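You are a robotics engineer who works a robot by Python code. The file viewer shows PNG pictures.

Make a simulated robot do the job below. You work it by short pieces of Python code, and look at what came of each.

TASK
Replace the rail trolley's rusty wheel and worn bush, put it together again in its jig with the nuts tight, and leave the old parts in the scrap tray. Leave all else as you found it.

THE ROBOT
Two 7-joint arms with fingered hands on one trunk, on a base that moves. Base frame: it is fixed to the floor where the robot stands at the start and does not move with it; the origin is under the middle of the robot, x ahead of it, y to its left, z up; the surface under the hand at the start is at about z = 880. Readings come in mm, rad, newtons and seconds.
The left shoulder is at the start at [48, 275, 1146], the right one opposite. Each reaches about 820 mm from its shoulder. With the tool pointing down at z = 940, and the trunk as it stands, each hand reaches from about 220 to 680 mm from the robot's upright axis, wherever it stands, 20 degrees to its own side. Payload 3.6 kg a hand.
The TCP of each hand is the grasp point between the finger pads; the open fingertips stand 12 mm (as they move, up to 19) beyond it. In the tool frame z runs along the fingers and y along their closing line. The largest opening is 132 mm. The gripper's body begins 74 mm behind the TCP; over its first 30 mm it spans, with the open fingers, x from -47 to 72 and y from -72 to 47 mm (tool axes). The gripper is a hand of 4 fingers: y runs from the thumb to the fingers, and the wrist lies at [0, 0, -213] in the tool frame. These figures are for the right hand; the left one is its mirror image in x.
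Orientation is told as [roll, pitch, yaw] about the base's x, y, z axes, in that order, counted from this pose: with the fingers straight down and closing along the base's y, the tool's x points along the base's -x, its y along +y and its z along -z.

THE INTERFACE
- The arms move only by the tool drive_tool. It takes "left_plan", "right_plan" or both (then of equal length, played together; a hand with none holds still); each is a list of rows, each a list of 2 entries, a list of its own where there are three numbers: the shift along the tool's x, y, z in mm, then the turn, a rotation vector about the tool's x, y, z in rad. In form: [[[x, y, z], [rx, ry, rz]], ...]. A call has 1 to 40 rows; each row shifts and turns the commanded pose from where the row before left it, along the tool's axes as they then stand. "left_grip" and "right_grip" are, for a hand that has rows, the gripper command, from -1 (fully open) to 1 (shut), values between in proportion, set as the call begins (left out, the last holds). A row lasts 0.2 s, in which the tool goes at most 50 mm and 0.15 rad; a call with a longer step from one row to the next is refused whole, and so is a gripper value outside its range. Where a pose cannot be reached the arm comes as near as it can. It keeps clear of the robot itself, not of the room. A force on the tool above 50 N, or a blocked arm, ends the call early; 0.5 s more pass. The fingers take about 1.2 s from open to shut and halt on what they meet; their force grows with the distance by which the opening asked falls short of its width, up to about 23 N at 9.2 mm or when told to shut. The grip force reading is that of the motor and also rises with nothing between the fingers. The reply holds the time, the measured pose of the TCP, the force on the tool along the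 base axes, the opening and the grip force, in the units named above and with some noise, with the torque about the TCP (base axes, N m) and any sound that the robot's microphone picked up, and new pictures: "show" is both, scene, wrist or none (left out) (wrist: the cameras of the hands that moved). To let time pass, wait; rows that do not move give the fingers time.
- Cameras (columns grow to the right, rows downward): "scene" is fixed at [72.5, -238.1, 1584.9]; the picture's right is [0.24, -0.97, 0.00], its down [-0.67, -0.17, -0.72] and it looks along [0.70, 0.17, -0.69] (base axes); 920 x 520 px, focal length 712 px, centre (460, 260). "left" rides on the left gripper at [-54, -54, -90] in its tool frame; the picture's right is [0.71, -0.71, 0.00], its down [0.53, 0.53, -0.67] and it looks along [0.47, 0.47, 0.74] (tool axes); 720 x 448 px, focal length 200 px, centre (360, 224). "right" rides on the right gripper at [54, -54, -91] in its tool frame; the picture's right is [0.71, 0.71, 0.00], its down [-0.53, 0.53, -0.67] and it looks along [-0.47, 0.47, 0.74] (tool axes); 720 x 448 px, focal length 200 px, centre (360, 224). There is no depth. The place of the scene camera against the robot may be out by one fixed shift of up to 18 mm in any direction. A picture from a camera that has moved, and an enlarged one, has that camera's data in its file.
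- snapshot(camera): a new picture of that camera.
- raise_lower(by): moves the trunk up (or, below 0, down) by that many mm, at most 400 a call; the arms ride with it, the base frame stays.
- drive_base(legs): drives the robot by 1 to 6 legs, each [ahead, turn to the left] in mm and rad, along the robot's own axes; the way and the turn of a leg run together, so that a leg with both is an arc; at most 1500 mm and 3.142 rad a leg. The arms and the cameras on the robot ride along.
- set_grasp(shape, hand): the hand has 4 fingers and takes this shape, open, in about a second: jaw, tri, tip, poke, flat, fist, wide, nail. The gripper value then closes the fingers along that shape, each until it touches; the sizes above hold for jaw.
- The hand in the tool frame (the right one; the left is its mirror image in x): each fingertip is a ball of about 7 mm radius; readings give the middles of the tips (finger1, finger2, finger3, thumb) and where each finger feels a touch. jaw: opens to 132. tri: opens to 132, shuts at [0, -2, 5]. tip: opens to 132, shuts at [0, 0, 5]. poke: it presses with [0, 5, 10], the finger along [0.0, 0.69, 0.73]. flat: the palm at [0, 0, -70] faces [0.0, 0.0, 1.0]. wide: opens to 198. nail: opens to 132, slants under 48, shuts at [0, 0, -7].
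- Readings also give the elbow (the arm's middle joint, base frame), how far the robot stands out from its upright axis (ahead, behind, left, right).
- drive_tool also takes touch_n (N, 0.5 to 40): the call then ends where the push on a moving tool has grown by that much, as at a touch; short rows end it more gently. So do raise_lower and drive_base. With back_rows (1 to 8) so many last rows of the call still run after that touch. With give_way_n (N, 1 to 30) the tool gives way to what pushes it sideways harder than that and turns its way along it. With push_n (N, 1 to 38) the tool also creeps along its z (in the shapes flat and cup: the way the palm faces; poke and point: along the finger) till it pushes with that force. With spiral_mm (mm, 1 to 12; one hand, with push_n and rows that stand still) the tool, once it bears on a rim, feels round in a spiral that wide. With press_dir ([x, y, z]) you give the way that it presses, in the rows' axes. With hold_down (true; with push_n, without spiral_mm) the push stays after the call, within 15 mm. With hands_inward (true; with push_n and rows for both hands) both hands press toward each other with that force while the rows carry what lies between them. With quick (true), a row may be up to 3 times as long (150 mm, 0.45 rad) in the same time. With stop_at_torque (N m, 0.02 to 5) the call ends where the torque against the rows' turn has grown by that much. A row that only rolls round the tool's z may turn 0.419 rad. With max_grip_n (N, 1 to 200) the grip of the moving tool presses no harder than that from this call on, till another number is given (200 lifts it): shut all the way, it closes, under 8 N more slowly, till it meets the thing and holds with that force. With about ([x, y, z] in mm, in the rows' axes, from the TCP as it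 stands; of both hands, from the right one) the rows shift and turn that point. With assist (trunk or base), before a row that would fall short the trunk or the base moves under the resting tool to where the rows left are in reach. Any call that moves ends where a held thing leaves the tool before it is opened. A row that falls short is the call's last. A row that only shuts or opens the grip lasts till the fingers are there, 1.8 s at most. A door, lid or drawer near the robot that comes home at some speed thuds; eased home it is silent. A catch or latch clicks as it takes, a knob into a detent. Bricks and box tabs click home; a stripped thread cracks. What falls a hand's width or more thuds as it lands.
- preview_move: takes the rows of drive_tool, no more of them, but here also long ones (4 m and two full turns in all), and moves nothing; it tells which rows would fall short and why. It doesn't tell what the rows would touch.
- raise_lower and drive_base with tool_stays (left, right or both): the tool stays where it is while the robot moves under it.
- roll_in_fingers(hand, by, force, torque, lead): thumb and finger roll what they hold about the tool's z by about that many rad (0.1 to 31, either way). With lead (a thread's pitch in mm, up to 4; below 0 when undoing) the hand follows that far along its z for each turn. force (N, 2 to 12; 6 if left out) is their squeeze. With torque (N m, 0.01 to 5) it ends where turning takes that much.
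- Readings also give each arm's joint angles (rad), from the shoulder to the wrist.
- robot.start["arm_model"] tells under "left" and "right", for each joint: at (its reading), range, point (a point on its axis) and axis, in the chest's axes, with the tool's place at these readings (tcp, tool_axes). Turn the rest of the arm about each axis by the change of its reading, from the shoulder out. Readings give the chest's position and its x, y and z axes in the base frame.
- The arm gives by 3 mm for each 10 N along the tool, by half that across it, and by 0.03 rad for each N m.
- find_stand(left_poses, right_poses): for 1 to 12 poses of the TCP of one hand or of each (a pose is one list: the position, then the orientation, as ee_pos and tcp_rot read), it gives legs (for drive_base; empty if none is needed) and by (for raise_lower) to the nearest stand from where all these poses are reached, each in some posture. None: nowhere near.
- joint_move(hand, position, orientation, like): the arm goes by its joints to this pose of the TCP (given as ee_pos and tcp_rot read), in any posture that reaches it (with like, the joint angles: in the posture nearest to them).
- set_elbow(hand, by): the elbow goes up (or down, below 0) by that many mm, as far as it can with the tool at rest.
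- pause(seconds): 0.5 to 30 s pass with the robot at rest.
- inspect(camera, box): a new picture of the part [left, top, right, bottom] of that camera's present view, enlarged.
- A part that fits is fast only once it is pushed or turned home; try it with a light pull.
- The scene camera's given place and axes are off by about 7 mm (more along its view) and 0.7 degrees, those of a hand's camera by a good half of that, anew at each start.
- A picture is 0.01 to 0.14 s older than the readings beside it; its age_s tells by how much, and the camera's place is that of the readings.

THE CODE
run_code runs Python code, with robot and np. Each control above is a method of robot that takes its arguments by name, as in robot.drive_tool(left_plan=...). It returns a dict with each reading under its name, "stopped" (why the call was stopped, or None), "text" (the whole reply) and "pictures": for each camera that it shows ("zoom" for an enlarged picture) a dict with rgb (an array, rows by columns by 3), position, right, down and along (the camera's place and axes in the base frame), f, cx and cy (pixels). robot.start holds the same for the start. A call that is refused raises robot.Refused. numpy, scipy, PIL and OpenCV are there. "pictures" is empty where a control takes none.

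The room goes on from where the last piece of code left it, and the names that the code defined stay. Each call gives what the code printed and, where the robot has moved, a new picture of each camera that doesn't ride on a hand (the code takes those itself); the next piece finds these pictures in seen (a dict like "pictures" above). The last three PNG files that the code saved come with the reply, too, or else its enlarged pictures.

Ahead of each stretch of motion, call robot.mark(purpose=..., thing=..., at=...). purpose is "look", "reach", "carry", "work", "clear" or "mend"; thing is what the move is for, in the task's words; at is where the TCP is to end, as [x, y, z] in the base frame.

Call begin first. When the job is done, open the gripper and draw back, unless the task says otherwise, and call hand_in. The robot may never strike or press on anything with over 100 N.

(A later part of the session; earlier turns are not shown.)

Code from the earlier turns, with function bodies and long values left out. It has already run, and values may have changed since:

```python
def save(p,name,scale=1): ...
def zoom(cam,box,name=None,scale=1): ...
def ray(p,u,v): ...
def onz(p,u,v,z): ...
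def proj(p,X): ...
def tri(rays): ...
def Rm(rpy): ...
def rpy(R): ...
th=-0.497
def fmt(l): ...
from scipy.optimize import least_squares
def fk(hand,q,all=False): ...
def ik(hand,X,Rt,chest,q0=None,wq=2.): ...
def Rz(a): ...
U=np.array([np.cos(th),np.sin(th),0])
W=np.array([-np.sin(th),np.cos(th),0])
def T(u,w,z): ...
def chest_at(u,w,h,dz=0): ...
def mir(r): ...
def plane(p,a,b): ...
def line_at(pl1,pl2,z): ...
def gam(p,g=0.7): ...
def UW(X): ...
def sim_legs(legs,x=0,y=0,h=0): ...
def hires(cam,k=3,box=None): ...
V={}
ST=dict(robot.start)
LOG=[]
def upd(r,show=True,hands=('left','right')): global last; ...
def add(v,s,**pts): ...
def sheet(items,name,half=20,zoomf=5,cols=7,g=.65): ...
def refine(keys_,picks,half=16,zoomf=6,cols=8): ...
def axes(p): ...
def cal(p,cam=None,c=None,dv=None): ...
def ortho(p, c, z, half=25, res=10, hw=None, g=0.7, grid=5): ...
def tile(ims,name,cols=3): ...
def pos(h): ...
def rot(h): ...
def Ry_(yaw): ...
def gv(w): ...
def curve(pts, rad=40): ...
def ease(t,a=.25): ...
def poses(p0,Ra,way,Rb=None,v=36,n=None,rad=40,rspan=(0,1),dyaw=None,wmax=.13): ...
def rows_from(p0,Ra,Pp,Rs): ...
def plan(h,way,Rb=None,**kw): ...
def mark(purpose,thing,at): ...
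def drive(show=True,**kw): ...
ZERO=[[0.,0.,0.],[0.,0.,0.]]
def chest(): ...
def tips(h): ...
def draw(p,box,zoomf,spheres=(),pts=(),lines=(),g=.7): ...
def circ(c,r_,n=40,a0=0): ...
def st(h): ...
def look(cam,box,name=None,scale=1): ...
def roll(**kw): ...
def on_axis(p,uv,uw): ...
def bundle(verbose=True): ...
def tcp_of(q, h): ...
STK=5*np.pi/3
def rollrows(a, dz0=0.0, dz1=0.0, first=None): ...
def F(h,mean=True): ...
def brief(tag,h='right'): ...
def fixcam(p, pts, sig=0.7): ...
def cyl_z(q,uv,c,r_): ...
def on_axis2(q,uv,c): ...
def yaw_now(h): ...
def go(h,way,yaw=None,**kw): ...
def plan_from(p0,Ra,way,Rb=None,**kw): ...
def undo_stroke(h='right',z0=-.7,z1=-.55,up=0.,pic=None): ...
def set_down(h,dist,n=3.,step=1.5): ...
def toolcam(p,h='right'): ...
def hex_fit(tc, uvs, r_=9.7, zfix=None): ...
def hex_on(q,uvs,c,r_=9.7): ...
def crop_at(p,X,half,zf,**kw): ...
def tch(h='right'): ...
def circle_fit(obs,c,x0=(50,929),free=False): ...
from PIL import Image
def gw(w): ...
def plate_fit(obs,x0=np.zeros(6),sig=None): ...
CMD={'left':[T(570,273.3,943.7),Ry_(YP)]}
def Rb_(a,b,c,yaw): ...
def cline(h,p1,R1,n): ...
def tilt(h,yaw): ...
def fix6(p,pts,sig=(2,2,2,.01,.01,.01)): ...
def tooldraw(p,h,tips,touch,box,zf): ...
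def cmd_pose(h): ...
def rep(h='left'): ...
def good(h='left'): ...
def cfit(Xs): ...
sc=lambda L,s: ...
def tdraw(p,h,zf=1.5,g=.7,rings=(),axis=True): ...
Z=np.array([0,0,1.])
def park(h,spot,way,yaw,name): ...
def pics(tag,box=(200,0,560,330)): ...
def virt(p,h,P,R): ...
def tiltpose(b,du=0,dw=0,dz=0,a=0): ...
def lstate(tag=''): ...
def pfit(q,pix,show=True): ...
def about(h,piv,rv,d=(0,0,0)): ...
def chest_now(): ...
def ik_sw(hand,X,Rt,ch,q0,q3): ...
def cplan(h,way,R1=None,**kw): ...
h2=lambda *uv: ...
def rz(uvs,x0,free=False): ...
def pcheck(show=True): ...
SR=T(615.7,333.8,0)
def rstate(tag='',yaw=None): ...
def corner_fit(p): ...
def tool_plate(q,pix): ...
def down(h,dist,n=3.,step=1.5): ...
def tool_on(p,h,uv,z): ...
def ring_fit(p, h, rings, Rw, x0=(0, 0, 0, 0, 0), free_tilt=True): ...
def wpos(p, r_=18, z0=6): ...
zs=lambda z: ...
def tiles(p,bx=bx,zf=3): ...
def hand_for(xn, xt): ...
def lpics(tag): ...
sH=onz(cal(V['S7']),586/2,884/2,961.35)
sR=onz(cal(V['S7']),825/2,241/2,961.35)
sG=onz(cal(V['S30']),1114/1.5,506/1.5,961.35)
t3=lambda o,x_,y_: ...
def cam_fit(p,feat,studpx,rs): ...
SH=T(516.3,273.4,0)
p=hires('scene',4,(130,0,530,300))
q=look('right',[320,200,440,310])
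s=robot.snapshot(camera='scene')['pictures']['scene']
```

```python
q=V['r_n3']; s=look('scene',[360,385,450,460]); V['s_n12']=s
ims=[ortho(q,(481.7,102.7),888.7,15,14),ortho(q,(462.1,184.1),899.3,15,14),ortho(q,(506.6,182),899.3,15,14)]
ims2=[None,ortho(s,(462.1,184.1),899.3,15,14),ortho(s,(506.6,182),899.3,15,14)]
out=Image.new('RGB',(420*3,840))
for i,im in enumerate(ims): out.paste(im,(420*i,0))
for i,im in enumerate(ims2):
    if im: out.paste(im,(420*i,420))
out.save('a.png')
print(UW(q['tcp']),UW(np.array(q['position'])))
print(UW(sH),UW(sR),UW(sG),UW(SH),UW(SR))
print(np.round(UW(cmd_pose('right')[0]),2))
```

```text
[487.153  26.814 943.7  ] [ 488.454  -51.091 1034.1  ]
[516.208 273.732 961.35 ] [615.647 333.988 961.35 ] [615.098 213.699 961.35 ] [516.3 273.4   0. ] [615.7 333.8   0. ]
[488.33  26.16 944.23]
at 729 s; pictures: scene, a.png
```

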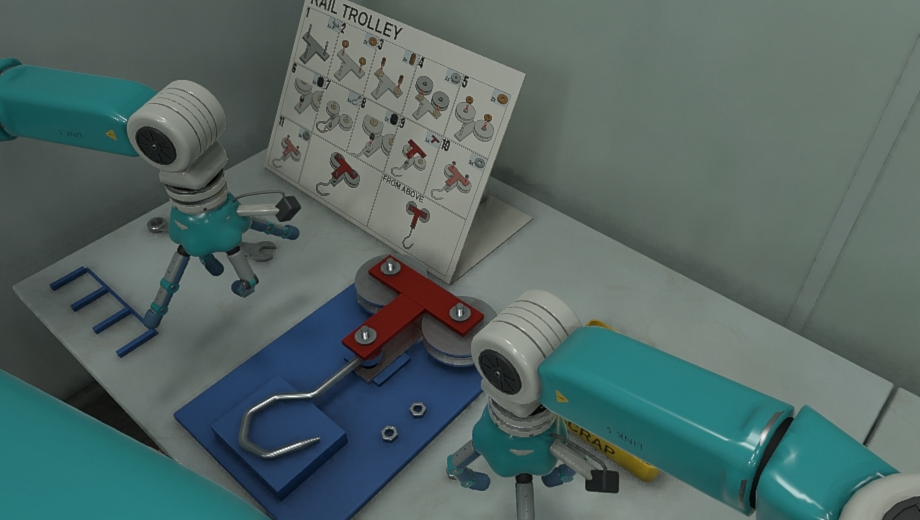

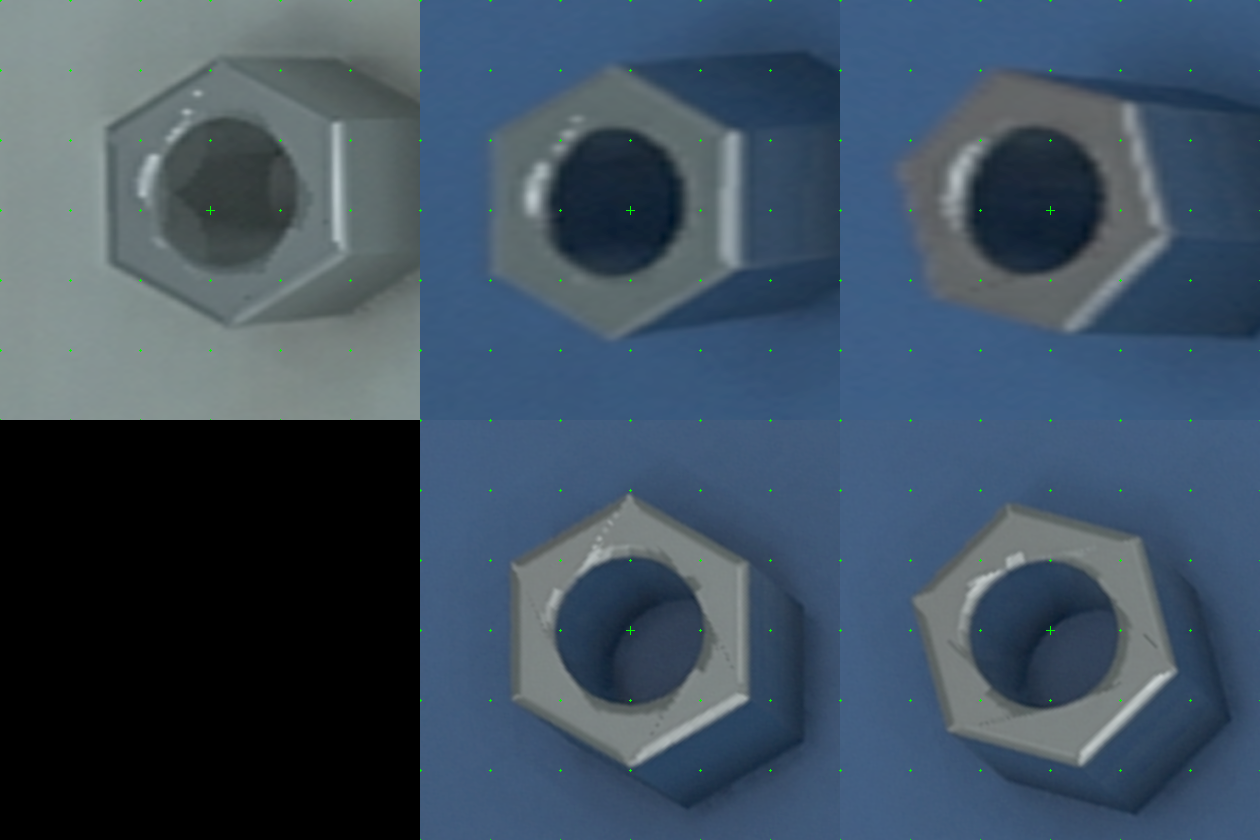

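```python
s=robot.snapshot(camera='scene')['pictures']['scene']; s['cam']='scene'; sc=cal(s)
a=onz(sc,454.5,283.5,880.7); print('card foot R',UW(a)); b=onz(sc,264.5,168,880.7); print('card foot L',UW(b))
o,d=ray(sc,525.5,74.5); t=(a@W-o@W)/(d@W); c=o+d*t; print('top R',UW(c),'lean',np.degrees(np.arctan2((c-a)@U,(c-a)[2])))
prev=None
for i,l in enumerate(LOG):
    if 'right_ee_pos' not in l: continue
    P=UW(np.array(l['right_ee_pos']))
    near=min([(np.linalg.norm(P[:2]-UW(x)[:2]),n) for x,n in((sH,'H'),(sR,'R'),(sG,'G'))])
    if near[0]<5 and P[2]<975 and l['time_s']<330:
        print(i,l['time_s'],near[1],l.get('right_shape'),np.round(P,1),'j7',l['right_joint angles'][6],'w',l['right_grip_width'],'gf',l['right_finger_force'],'F',np.round(UW(np.array(l['right_force'])),1),'Mz',l['right_moment'][2],(l['stopped'] or '')[:40])
```

```text
card foot R [697.24  298.228 880.7  ]
card foot L [689.009 720.209 880.7  ]
top R [ 835.38   298.228 1144.969] lean 27.59720793138835
3 12.9 H nail [516.  272.4 960.2] j7 2.199 w 31.3 gf 0.0 F [-0.3 -0.4 -0.7] Mz -0.03 
4 15.7 H nail [515.2 271.1 944.7] j7 2.208 w 31.9 gf 0.0 F [-0.4 -0.3  1.6] Mz -0.01 stopped in row 11 (right hand): the forc
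5 16.5 H nail [516.1 272.2 949.2] j7 2.204 w 31.7 gf 0.0 F [ 0.5 -0.2  0.4] Mz 0.02 
6 18.4 H nail [515.8 272.5 949.4] j7 2.203 w 15.6 gf 23.4 F [-0.6  0.5  0.5] Mz 0.07 
7 19.9 H nail [516.9 273.6 952.7] j7 2.201 w 24.8 gf 0.1 F [ 0.2 -1.2 -0.4] Mz 0.03 
8 21.2 H nail [516.7 273.5 952.8] j7 2.201 w 11.9 gf 23.1 F [-0.7  1.   0. ] Mz 0.05 
9 22.0 H nail [516.8 273.6 952.8] j7 2.152 w 11.7 gf 23.0 F [-1.3  1.7  1.2] Mz -0.04 
10 22.7 H nail [516.8 273.6 952.9] j7 2.101 w 11.7 gf 23.2 F [-0.8  1.3  1.5] Mz -0.03 
11 23.4 H nail [516.8 273.6 952.9] j7 2.058 w 11.7 gf 23.2 F [-0.3  2.4  1.2] Mz -0.02 
12 24.0 H nail [516.8 273.6 952.9] j7 2.005 w 11.7 gf 23.2 F [1.  3.2 1.1] Mz -0.05 
13 24.6 H nail [516.7 273.7 952.9] j7 1.962 w 11.7 gf 23.0 F [1.  3.  0.2] Mz -0.04 
14 25.3 H nail [516.7 273.7 952.9] j7 1.908 w 11.7 gf 22.8 F [2.  2.9 0.3] Mz -0.03 
15 87.5 H nail [515.6 272.5 961.8] j7 -2.627 w 20.6 gf 0.1 F [-0.9 -0.4 -0.4] Mz -0.02 
16 91.5 H nail [515.7 271.9 956.7] j7 2.609 w 24.6 gf 0.1 F [-0.2 -0.7 -0.3] Mz -0.03 
17 95.8 H nail [515.3 274.  957.9] j7 -2.628 w 11.8 gf 23.3 F [ 1.9 -0.6  2. ] Mz -0.02 
18 100.1 H nail [515.3 272.8 957.1] j7 2.606 w 25.8 gf 0.1 F [-0.5  0.2  0.7] Mz -0.02 
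19 104.0 H nail [515.8 274.2 958.1] j7 -2.625 w 10.8 gf 22.4 F [-0.1  0.8  1.2] Mz 0.0 
20 108.3 H nail [515.5 274.4 958.3] j7 2.608 w 24.9 gf 0.2 F [-0.1  0.8 -0.4] Mz 0.01 
21 112.7 H nail [515.8 273.4 960.7] j7 -2.625 w 12.6 gf 23.2 F [-0.1  0.3  0.1] Mz -0.03 
22 117.0 H nail [515.3 272.7 959.3] j7 2.609 w 25.0 gf 0.1 F [ 0.3  0.1 -0.1] Mz 0.0 
23 120.9 H nail [515.5 273.7 961.9] j7 -2.625 w 10.2 gf 23.0 F [-0.3 -2.   0.6] Mz 0.01 
24 125.1 H nail [515.9 273.7 961.8] j7 2.601 w 24.7 gf 0.0 F [ 0.7  0.  -0.2] Mz -0.04 
25 129.3 H nail [514.  273.5 964.2] j7 -2.63 w 9.9 gf 23.5 F [ 1.9 -1.5 -1. ] Mz -0.01 
26 133.7 H nail [515.8 273.7 956.9] j7 2.604 w 23.9 gf 0.1 F [ 1.1 -0.3  0.1] Mz -0.06 
27 137.8 H nail [515.8 272.9 958.4] j7 -2.627 w 12.0 gf 22.9 F [ 2.7 -1.6  0.4] Mz 0.01 
28 139.0 H nail [515.1 273.6 961.2] j7 -2.625 w 11.9 gf 23.2 F [ 0.5 -0.5  0.4] Mz 0.02 
29 139.8 H nail [514.8 273.7 969.9] j7 -2.623 w 11.9 gf 22.8 F [ 0.4 -0.7 -0.6] Mz -0.02 
40 164.3 G jaw [614.9 212.  958.7] j7 2.4 w 34.0 gf 10.1 F [ 1.   1.8 -0.5] Mz 0.0 
41 165.2 G jaw [614.2 212.7 960.7] j7 2.4 w 25.5 gf 22.5 F [-2.1  1.2  1.5] Mz 0.0 
42 169.0 G jaw [615.6 215.9 962.3] j7 -2.824 w 25.1 gf 23.4 F [0.4 3.1 3.8] Mz 0.0 
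43 173.4 G jaw [615.4 213.7 958.6] j7 2.403 w 31.7 gf 0.1 F [-0.3  0.4  0.9] Mz 0.01 
44 176.8 G jaw [615.6 213.9 961.8] j7 -2.82 w 12.3 gf 23.3 F [ 3.1 -0.5  1.3] Mz -0.04 
45 180.9 G jaw [614.3 213.3 962.2] j7 2.407 w 33.9 gf 0.0 F [-0.1  0.2 -0.2] Mz 0.02 
46 184.9 G jaw [615.4 214.4 963.1] j7 -2.819 w 12.6 gf 23.5 F [-1.2  0.7  0.1] Mz 0.0 
47 189.1 G jaw [616.7 213.9 963.2] j7 2.405 w 33.0 gf 0.0 F [ 0.3 -1.2  0. ] Mz 0.01 
48 193.1 G jaw [614.9 214.  964.2] j7 -2.82 w 14.2 gf 23.0 F [ 0.5 -0.5 -1.3] Mz 0.0 
49 197.4 G jaw [615.5 213.8 965.2] j7 2.403 w 33.6 gf 0.2 F [-0.3  0.3  0.1] Mz -0.01 
50 201.5 G jaw [613.6 213.2 966.9] j7 -2.819 w 12.3 gf 16.0 F [ 0.2  0.1 -0.5] Mz 0.02 
51 205.8 G jaw [613.8 213.2 967.4] j7 2.412 w 34.0 gf 0.0 F [-0.1  0.8  0.4] Mz -0.01 
52 209.9 G jaw [616.1 211.5 967.9] j7 -2.826 w 13.1 gf 15.8 F [-0.4  1.2 -0.7] Mz -0.06 
53 211.0 G jaw [616.1 213.7 972.2] j7 -2.826 w 12.9 gf 16.9 F [-0.5 -1.  -0.8] Mz 0.02 
58 229.2 R jaw [615.3 332.8 961.8] j7 2.524 w 34.8 gf 0.0 F [ 0.6 -0.2 -0.4] Mz 0.0 
59 233.4 R jaw [616.7 334.1 970.2] j7 -2.697 w 9.5 gf 23.0 F [ 6.4  3.  14. ] Mz -0.08 
60 237.4 R jaw [614.6 331.8 960.9] j7 2.525 w 32.4 gf 0.0 F [ 0.2 -0.2  0.5] Mz -0.02 
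61 238.7 R jaw [614.2 331.1 961.8] j7 2.522 w 12.0 gf 6.3 F [ 0.3 -0.1  3.6] Mz -0.03 
62 241.9 R jaw [614.5 334.8 969.2] j7 -2.686 w 11.7 gf 5.2 F [ 1.   1.3 17.2] Mz -0.02 
63 245.6 R jaw [616.  333.1 974.6] j7 2.527 w 34.0 gf 0.1 F [-0.8  0.4 -0.3] Mz 0.0 
64 246.9 R jaw [614.  333.  958.3] j7 2.531 w 34.0 gf 0.0 F [-0.1  0.3  0.8] Mz -0.04 
65 248.2 R jaw [614.9 332.8 961.4] j7 2.531 w 19.1 gf 16.3 F [-0.6  2.3  0.9] Mz 0.02 
66 249.8 R jaw [614.2 333.9 966.6] j7 0.805 w 17.5 gf 4.5 F [-0.5 -2.1 13.2] Mz -0.04 
69 255.1 R nail [616.5 333.8 953. ] j7 0.846 w 24.5 gf 0.0 F [ 1.3 -0.2  0.3] Mz 0.02 
70 258.5 R nail [615.  333.8 954.1] j7 -2.752 w 10.7 gf 22.3 F [-0.3  2.5  1.1] Mz -0.03 
71 262.8 R nail [614.3 333.9 953.7] j7 2.475 w 25.4 gf 0.0 F [-0.1  0.6 -0.5] Mz 0.0 
72 266.2 R nail [614.1 334.8 962.2] j7 -1.471 w 1.0 gf 0.0 F [-1.6 -1.8 11.2] Mz 0.04 stopped in row 13 (right hand): the held
73 269.1 R nail [615.5 333.5 958.2] j7 2.108 w 28.8 gf 0.1 F [0.1 0.6 0. ] Mz -0.02 
74 269.5 R nail [614.  332.9 956.5] j7 2.105 w 28.8 gf 0.1 F [-0.5  0.1 -0.3] Mz 0.0 
75 274.0 R nail [613.3 335.3 958.1] j7 -2.742 w 11.0 gf 23.4 F [-1.3  3.6  2.2] Mz 0.03 
76 278.3 R nail [616.1 332.5 958. ] j7 2.482 w 26.1 gf 0.1 F [-0.2  1.2  0.3] Mz -0.01 
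77 282.5 R nail [614.4 334.3 958.2] j7 -2.737 w 12.4 gf 22.9 F [-0.8  1.5  0.8] Mz -0.01 
78 286.9 R nail [616.9 332.9 956.4] j7 2.48 w 25.6 gf 0.0 F [0.2 0.6 1.1] Mz 0.0 
79 290.7 R nail [615.5 333.8 957.7] j7 -2.742 w 11.5 gf 23.4 F [-0.7  0.9 -0.7] Mz 0.03 
80 295.0 R nail [616.2 332.6 957.7] j7 2.478 w 24.0 gf 0.1 F [ 0.2  0.1 -0.2] Mz -0.02 
81 299.0 R nail [615.9 332.2 958.1] j7 -2.742 w 12.6 gf 22.4 F [-0.5  2.   1.1] Mz 0.04 
82 300.2 R nail [615.8 333.1 963.1] j7 -2.74 w 0.0 gf 9.4 F [ 0.  -0.4  2.6] Mz -0.03 stopped in row 3 (right hand): the held 
83 303.8 R nail [615.9 332.9 962.7] j7 2.473 w 27.8 gf 0.1 F [0.2 0.3 0.2] Mz 0.01 
84 304.7 R jaw [616.5 331.7 963.2] j7 2.47 w 128.3 gf 0.1 F [ 0.5 -0.2  0.5] Mz 0.04 
85 306.4 R jaw [615.9 332.3 963.2] j7 2.466 w 43.2 gf 6.5 F [-0.5 -0.6 -0.4] Mz 0.02 
86 308.4 R jaw [616.1 333.3 963.1] j7 2.466 w 13.9 gf 19.8 F [0.3 0.9 2.4] Mz -0.01 
87 310.2 R jaw [615.2 336.7 966.2] j7 1.639 w 12.1 gf 13.9 F [ 2.1  9.8 12.7] Mz -0.03 
88 311.1 R nail [614.7 333.6 960.8] j7 1.644 w 131.5 gf 0.2 F [ 1.3 -0.5 -0.5] Mz -0.02 
89 315.1 R nail [613.8 333.4 960.8] j7 2.166 w 25.7 gf 0.1 F [ 0.4 -0.9  0.4] Mz 0.0 
90 316.0 R nail [616.4 332.  956.7] j7 2.157 w 25.7 gf 0.0 F [-0.2 -0.8 -0.3] Mz -0.03 
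91 317.1 R nail [614.4 332.3 956. ] j7 2.159 w 13.3 gf 23.2 F [0.3 0.4 0.7] Mz 0.02 
93 324.1 R nail [615.8 333.5 957.9] j7 2.201 w 30.5 gf 0.0 F [ 0.1 -0.3  0.7] Mz 0.0 
94 325.8 R nail [616.7 333.7 955.4] j7 2.194 w 14.1 gf 7.4 F [-1.4  2.  -0.1] Mz 0.04 
95 327.0 R nail [614.1 331.6 955.9] j7 1.702 w 14.0 gf 8.0 F [-2.  -1.8  1.3] Mz -0.04 
96 329.3 R nail [615.  332.4 964.1] j7 2.176 w 30.3 gf 0.0 F [ 0.6  0.2 -0.3] Mz 0.01
at 729 s; pictures: none, as the robot has not moved
```

```python
h='right'
Y3=th+np.pi
N3=T(482.2,101.4,888.7)
mark('reach','nut',N3-Z*3.2)
rows=cplan(h,[T(484,85,928),N3+Z*22,N3+Z*6],Ry_(Y3),n=23,rad=15,rspan=(0,.92))
print(len(rows),max(np.linalg.norm(r[1]) for r in rows))
drive(False,right_plan=rows,right_grip=gv(23))
rstate('over nut3',Y3)
q=look('right',[300,175,420,250]); V['r_n3b']=q
tdraw(q,h,1.5,rings=[(6,5.2),(6,9.8)]).save('a.png')
ortho(q,UW(N3)[:2],888.7,20,14).save('b.png')
```

```text
23 0.14846846188987717
over nut3 t 733.7 uwz [481.9 103.2 895.1] cmd [482.2 101.4 894.7] tilt [ 0.001 -0.    -0.002] F [ 0.2 -0.7 -0.1] M [0.02 0.02 0.03] w 22.5 gf 0.2 j7 0.194 
     [[96.1, 0.2, -9.3], [-0.3, 18.0, -7.1], [-93.9, 0.1, -7.8], [0.4, -18.4, -7.2]] None
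at 734 s; pictures: scene, a.png, b.png
```

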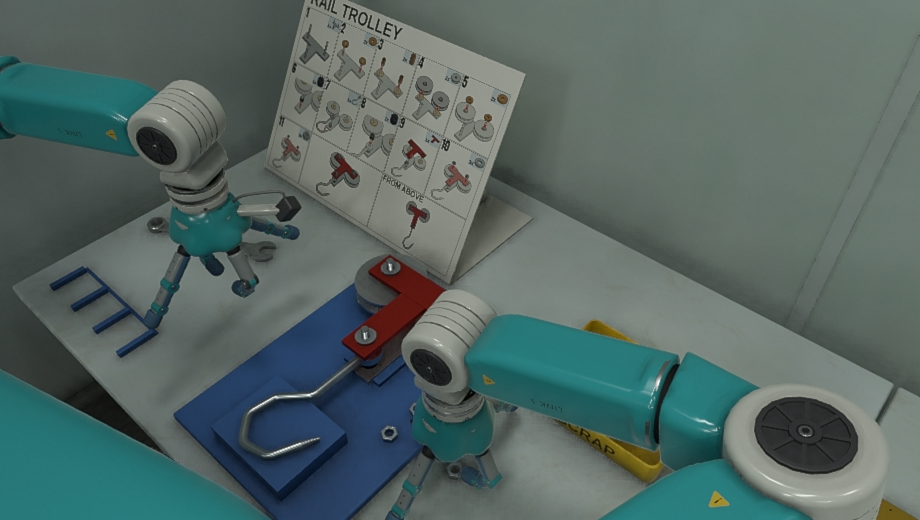

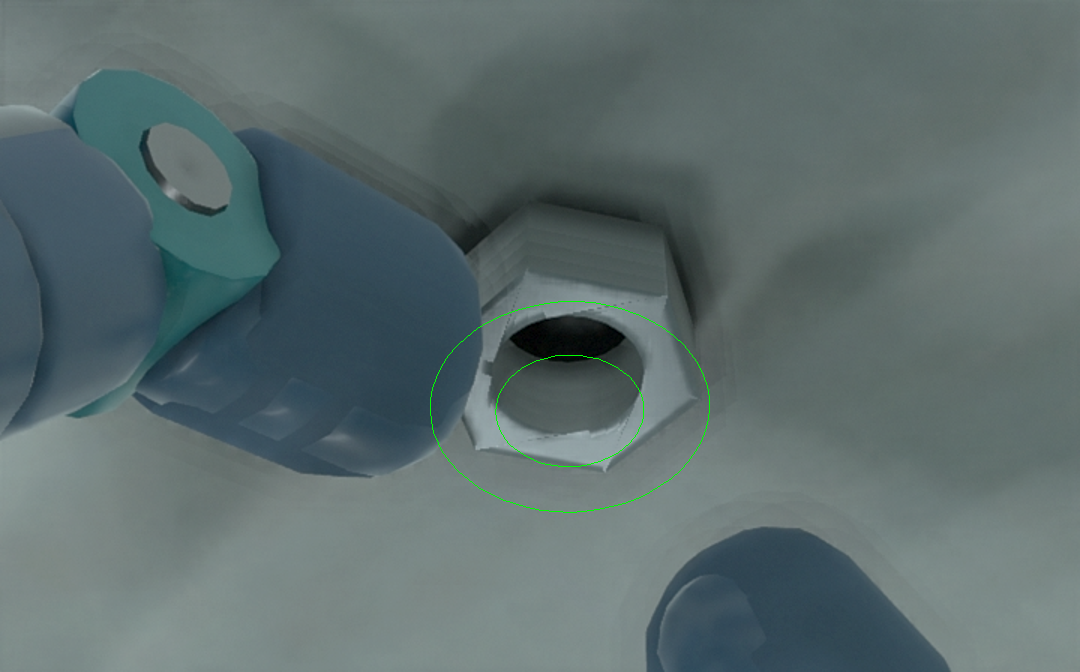

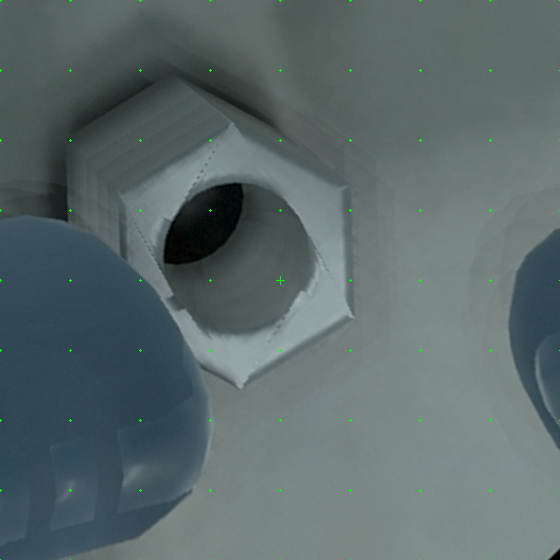

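```python
q=look('right',[300,175,420,250]); V['r_n3c']=q
tdraw(q,h,1.5,rings=[(6,5.35),(6,9.75)]).save('a.png')
ortho(q,UW(N3)[:2],888.7,20,14).save('b.png')
print(q.get('age_s'),UW(np.array(q['position'])))
```

```text
0.136 [536.355 156.117 984.3  ]
at 734 s; pictures: a.png, b.png
```

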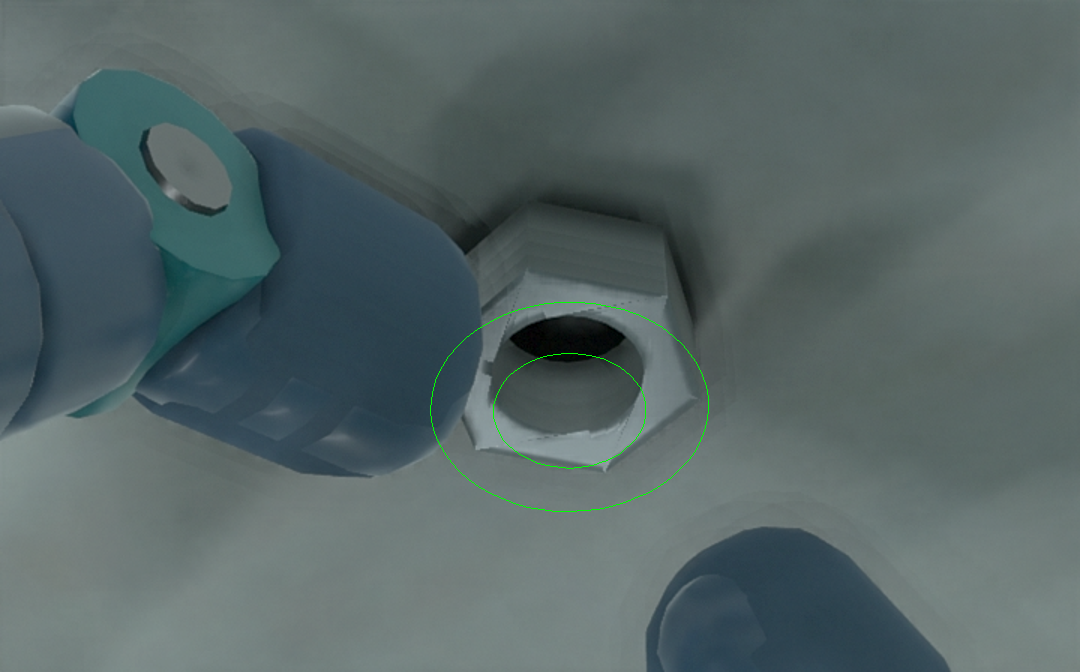

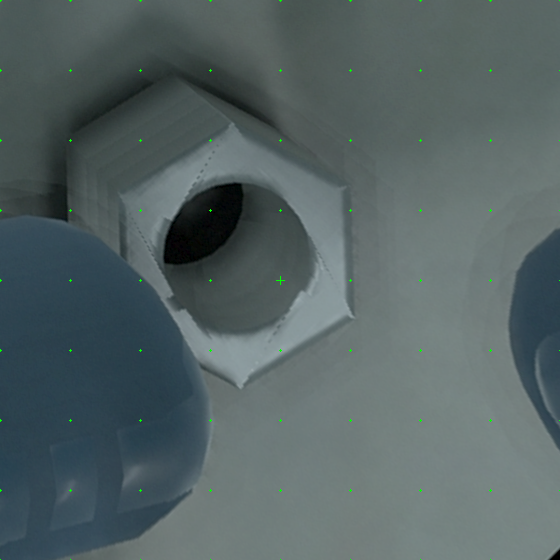

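```python
upd(robot.pause(seconds=.5),False); rstate('',Y3)
q=look('right',[300,175,420,250]); V['r_n3c']=q
tdraw(q,h,1.5,rings=[(6,5.35),(6,9.75)]).save('a.png')
print(q.get('age_s'),UW(np.array(q['position'])))
def hex_tool(p,uvs,r_=9.75,z=None,h='right',sc=1.5,dz={}):
    qq=toolcam(p,h)
    def f(x):
        zz=x[2] if z is None else z
        return np.concatenate([proj(qq,np.array([x[0]+r_*np.cos(x[3]+(k%6)*np.pi/3),x[1]+r_*np.sin(x[3]+(k%6)*np.pi/3),zz+8*(k//6)]))-np.array(uv)/sc for k,uv in uvs.items()])
    b=min((least_squares(f,[0,0,3,a]) for a in np.arange(0,6.3,.8)),key=lambda s:s.cost)
    return np.round([b.x[0],b.x[1],b.x[2] if z is None else z,np.degrees((b.x[3]+np.pi/6)%(np.pi/3)-np.pi/6)],2),round(np.sqrt(b.cost/len(uvs)),2)
print(hex_tool(V['r_n3b'],{0:(527,271),1:(667,296),2:(697,398),3:(606,470),4:(477,449),6:(534,200),7:(665,223)}))
```

```text
t 734.2 uwz [481.9 103.2 895. ] cmd [482.2 101.4 894.7] tilt [ 0.001 -0.    -0.003] F [0.5 0.3 0. ] M [-0.01  0.02  0.02] w 22.5 gf 0.0 j7 0.194 
     [[96.1, 0.2, -9.3], [-0.3, 18.0, -7.1], [-93.9, 0.1, -7.8], [0.4, -18.4, -7.2]] None
0.112 [536.267 156.069 984.2  ]
(array([ 0.69, -0.71,  8.98, -1.82]), np.float64(1.49))
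at 734 s; pictures: scene, a.png
```

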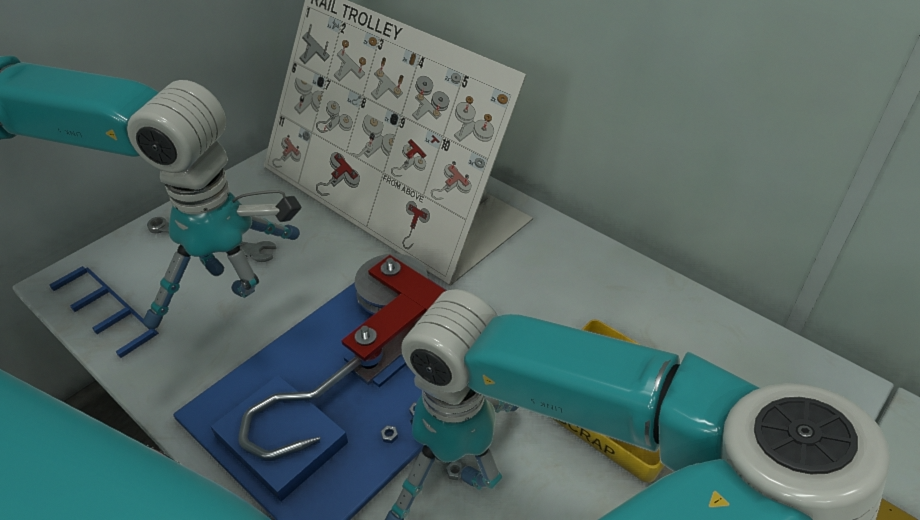

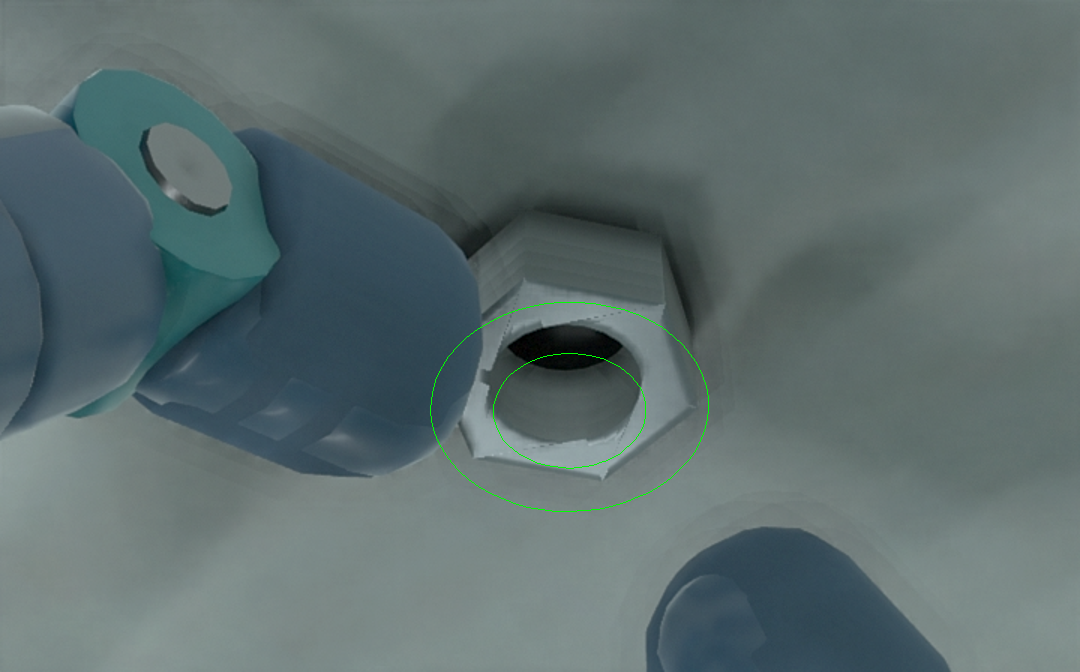

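```python
rows=cline(h,CMD[h][0]+T(.7,.8,-10.8),Ry_(Y3),3)
drive(False,right_plan=rows+[ZERO],touch_n=3); rstate('at nut3',Y3)
q=look('right',[300,175,420,250]); V['r_n3d']=q
tdraw(q,h,1.5,rings=[(-3,5.35),(-3,9.75)]).save('a.png')
```

```text
at nut3 t 735.4 uwz [482.4 103.6 882.6] cmd [482.9 102.2 883.9] tilt [ 0.001 -0.002 -0.003] F [0.3 0.1 0.8] M [-0.03  0.01  0.01] w 22.5 gf 0.1 j7 0.197 
     [[96.1, 0.2, -9.3], [-0.3, 18.0, -7.1], [-93.9, 0.1, -7.8], [0.4, -18.4, -7.2]] None
at 735 s; pictures: scene, a.png
```

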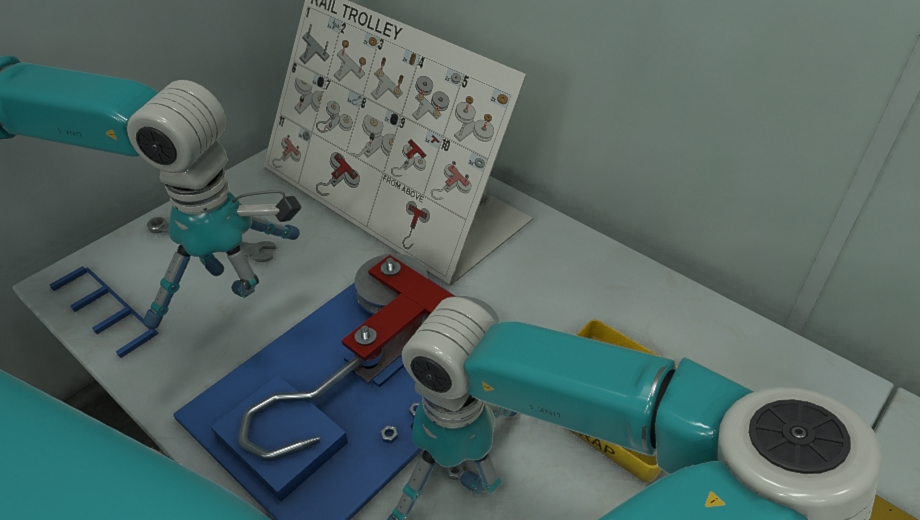

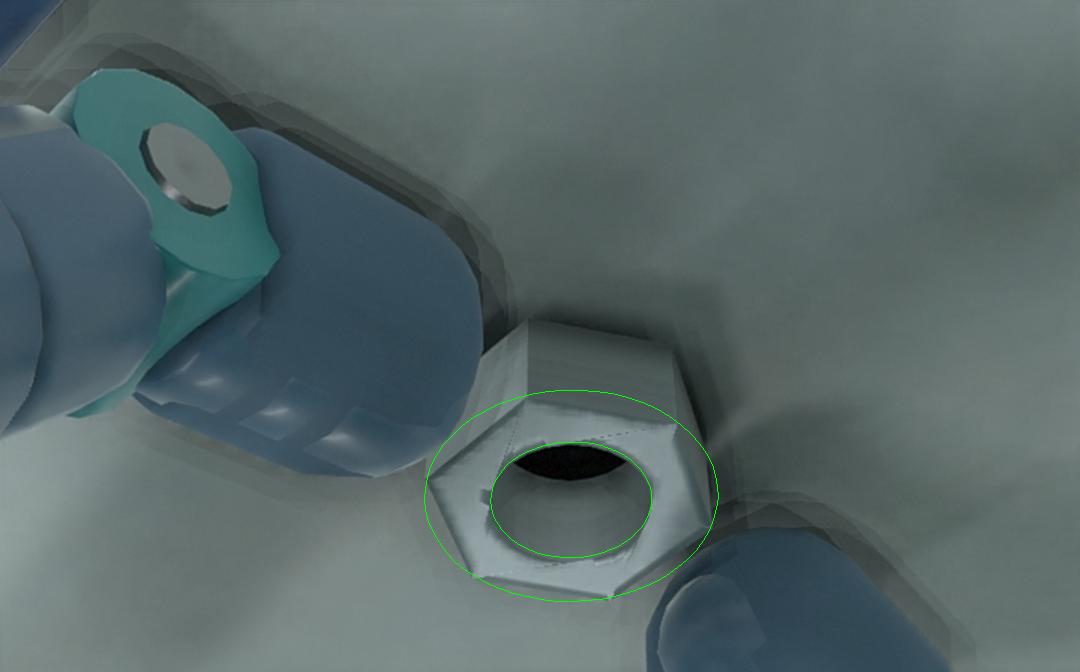

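```python
YR=5.05
mark('carry','nut',T(615.7,333.9,960))
P0=CMD[h][0].copy()
up=cline(h,P0+Z*8,Ry_(Y3),1)+cline(h,P0+Z*24,Ry_(Y3),1)
drive(False,right_plan=[ZERO]+up,right_grip=1,max_grip_n=12); rstate('lifted',Y3)
if not last['stopped'] and 9<ST['right_grip_width']<18:
    rows=cplan(h,[T(490,115,992),T(615.7,333.9,992),T(615.7,333.9,971.5)],Ry_(YR),n=23,rad=35,rspan=(0,.95))
    print(max(np.linalg.norm(r[1]) for r in rows),max(np.linalg.norm(r[0]) for r in rows))
    drive(False,right_plan=rows+[ZERO,ZERO]); rstate('hover',YR)
q=look('right',[300,175,420,250]); V['r_R1']=q
tdraw(q,h,1.5,rings=[(-3,5.35),(-3,9.75),(23.2,15)]).save('a.png')
```

```text
lifted t 737.1 uwz [482.8 103.8 908.1] cmd [482.9 102.2 907.9] tilt [ 0.001 -0.002 -0.003] F [-0.1  0.  -0.5] M [-0.    0.02  0.03] w 13.1 gf 12.2 j7 0.188 
     [[82.2, -0.4, -0.1], [0.1, 13.1, -6.4], [-80.7, -0.1, 0.9], [-0.2, -12.5, -7.9]] [None, [-0.5, 7.5, -1.9], None, [1.6, -9.1, -2.8]]
0.14678305698918145 19.78412443949689
hover t 742.3 uwz [615.4 334.6 972.4] cmd [615.7 333.9 971.5] tilt [-0.001 -0.003  0.002] F [0.  0.1 0.2] M [-0.01  0.03 -0.02] w 13.0 gf 12.5 j7 -2.751 
     [[75.3, 0.2, 4.1], [0.1, 13.1, -6.4], [-75.2, 0.0, 3.8], [-0.2, -12.5, -7.9]] [None, [-1.0, 8.5, -1.4], None, [-0.5, -9.4, -2.9]]
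at 742 s; pictures: scene, a.png
```

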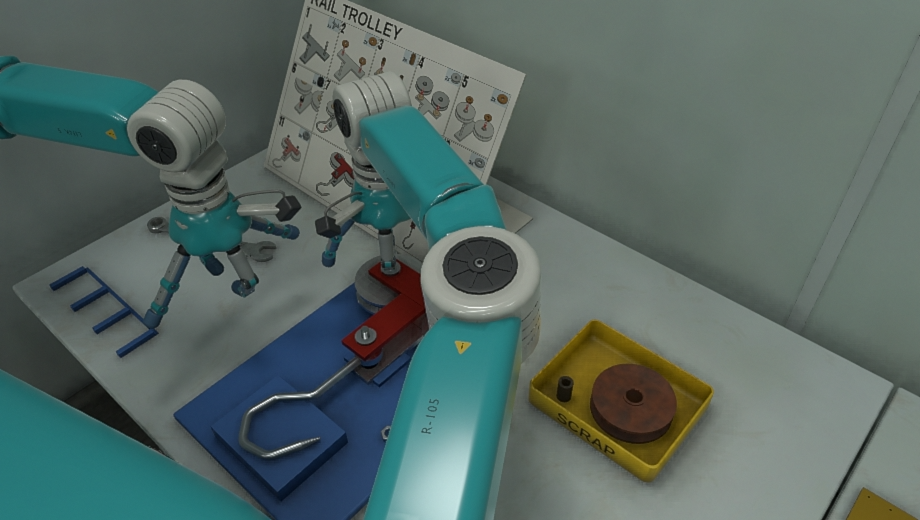

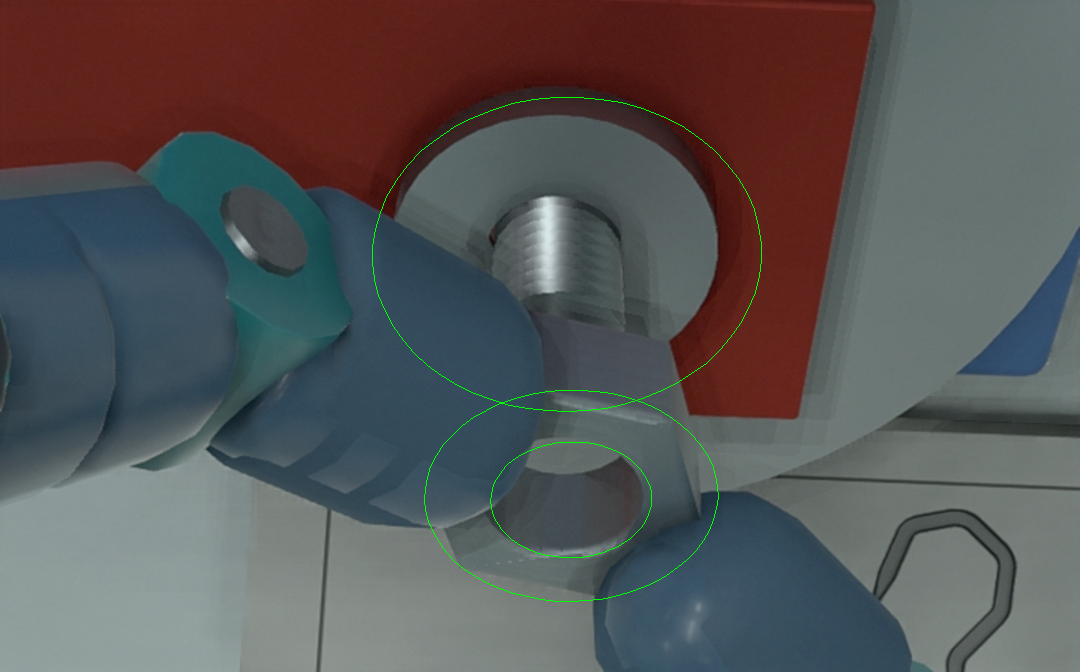

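```python
q=V['r_R1']
def circ_tool(p,uvs,z,sc=1.5,h='right'):
    X=np.array([tool_on(p,h,np.array(uv)/sc,z)[:2] for uv in uvs])
    s=least_squares(lambda x:np.linalg.norm(X-x[:2],axis=1)-x[2],[0,0,10]); return np.round(s.x,2),np.round(s.fun,2)
wp=[(556,115),(718,245),(420,180),(668,340),(689,170),(480,131),(630,128),(706,295),(399,212)]
for z in (22,23.2,24.5,26): print(z,circ_tool(q,wp,z))
print(hex_tool(q,{1:(670,421),3:(596,595),4:(462,570),7:(668,342)}))
print(hex_tool(V['r_n3d'],{0:(525,398),1:(677,424),3:(611,598),4:(474,577),5:(428,480),6:(530,319),7:(672,344)}))
print('tool x,y in bench',UW(Ry_(YR)[:,0]),UW(Ry_(YR)[:,1]))
draw_=tdraw(q,h,1.5,rings=[(10.2,4),(11.2,5),(23.2,5),(23.2,12.5)]); draw_.save('a.png')
```

```text
22 (array([ 0.83, -2.01, 12.26]), array([-0.02, -0.01, -0.15, -0.02,  0.01, -0.01,  0.05,  0.  ,  0.14]))
23.2 (array([ 0.22, -1.37, 12.39]), array([-0.02, -0.01, -0.15, -0.02,  0.01, -0.01,  0.05,  0.  ,  0.14]))
24.5 (array([-0.44, -0.69, 12.53]), array([-0.02, -0.01, -0.15, -0.02,  0.01, -0.01,  0.05,  0.  ,  0.15]))
26 (array([-1.2,  0.1, 12.7]), array([-0.02, -0.01, -0.15, -0.02,  0.01, -0.01,  0.05,  0.  ,  0.15]))
(array([-0.31, -0.5 , -2.81,  0.14]), np.float64(0.79))
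(array([-0.1 ,  0.14, -3.01, -2.31]), np.float64(0.74))
tool x,y in bench [-0.741  0.671  0.   ] [0.671 0.741 0.   ]
at 742 s; pictures: a.png
```

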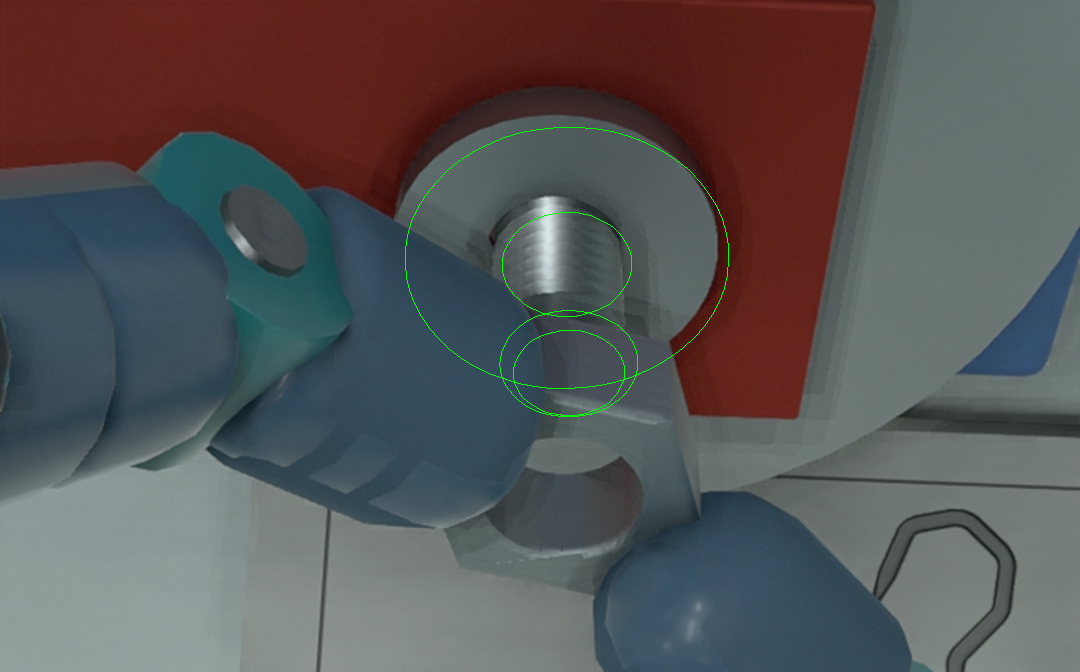

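```python
mark('carry','nut',T(615.6,333.7,959.3))
z0=CMD[h][0][2]
rows=cline(h,CMD[h][0]+T(-.1,-.2,-4.5),Ry_(YR),1)+cline(h,CMD[h][0]-Z*9,Ry_(YR),7)
drive(False,right_plan=rows,touch_n=2.5); rstate('on stud',YR)
print(np.round(UW(cmd_pose(h)[0]),2))
q=look('right',[300,175,420,250]); V['r_R2']=q
tdraw(q,h,1.5,rings=[(-2.85,9.75),(12,12.5)]).save('a.png')
```

```text
on stud t 744.8 uwz [615.5 334.8 959.8] cmd [615.6 333.7 958. ] tilt [-0.001 -0.003  0.002] F [ 0.1  0.3 -0.7] M [-0.    0.01 -0.02] w 12.9 gf 11.7 j7 -2.744 stopped in row 8 (right hand): the force on the tool changed by as much as was asked; the commanded pose now lies on the row's line, as far along as the tool got
     [[75.3, 0.2, 4.1], [0.1, 13.1, -6.4], [-75.2, 0.0, 3.8], [-0.2, -12.5, -7.9]] [None, [-0.1, 8.4, -2.5], None, [0.2, -9.1, -1.9]]
[615.78 334.25 959.89]
at 745 s; pictures: scene, a.png
```

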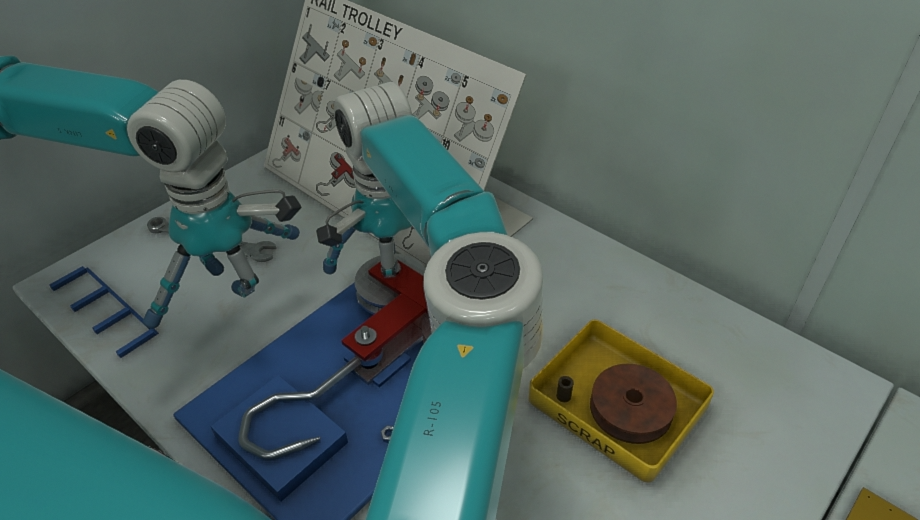

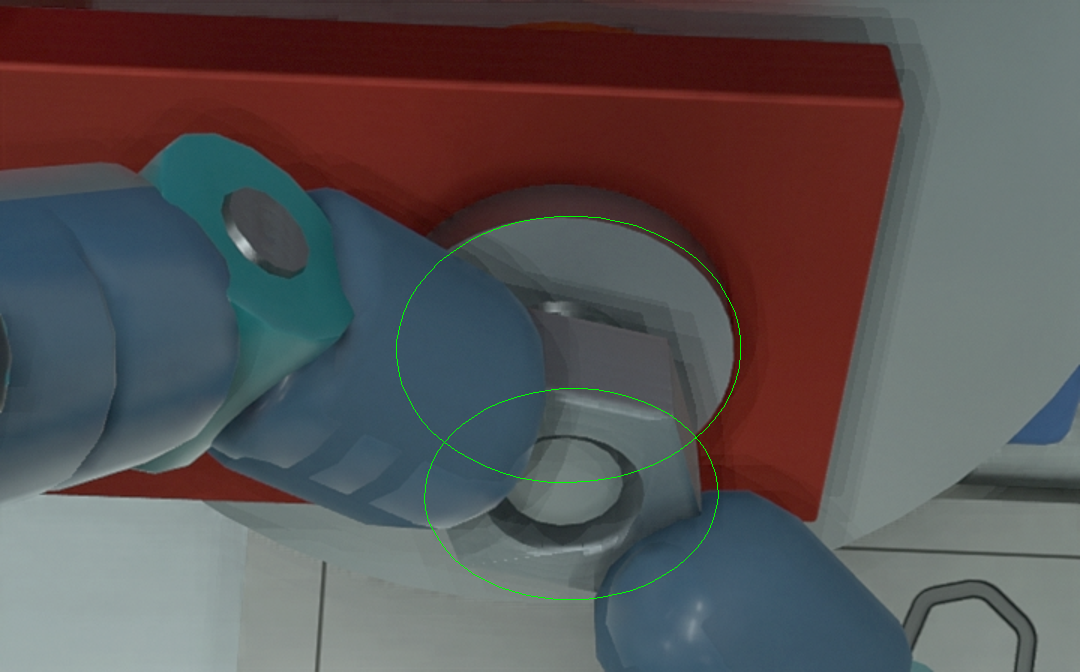

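```python
mark('work','nut',T(615.6,333.7,958.6))
CMD[h][0]=cmd_pose(h)[0]
drive(False,right_plan=rollrows(STK),push_n=2.5,stop_at_torque=.3)
print(last['text'][:400])
rstate('stroke1',YR-STK)
print(np.round(UW(cmd_pose(h)[0]),2))
q=look('right',[300,175,420,250]); V['r_R3']=q
tdraw(q,h,1.5,rings=[(-2.85,9.75),(10.5,12.5)]).save('a.png')
```

```text
time_s: 748.4
left_ee_pos: [586.5, 157.6, 1001.2]
left_tcp_rot: [0.001, 0.003, -0.498]
left_force: [-0.7, 0.0, 0.0]
left_moment: [-0.02, 0.02, 0.01]
left_grip_width: 27.8
left_finger_force: 0.0
left_shape: nail
left_fingertips: [[-95.4, 0.1, -9.0], [-0.2, 20.3, -6.6], [95.3, 0.1, -8.7], [0.4, -19.7, -5.9]]
left_joint angles: [1.644, 0.916, -1.241, 1.977, -1.349, 1.585, -0.421]
left_elbow: [581.8, 
stroke1 t 748.4 uwz [614.9 334.  958.7] cmd [615.8 334.2 959.9] tilt [-0.001  0.001 -0.002] F [-0.8 -2.3  2.5] M [ 0.01 -0.03  0.02] w 12.8 gf 11.9 j7 2.478 
     [[75.3, 0.2, 4.1], [0.1, 13.1, -6.4], [-75.2, 0.0, 3.8], [-0.2, -12.5, -7.9]] [None, [-1.0, 7.5, -2.2], None, [1.0, -9.1, -0.8]]
[615.75 335.   957.89]
at 748 s; pictures: scene, a.png
```

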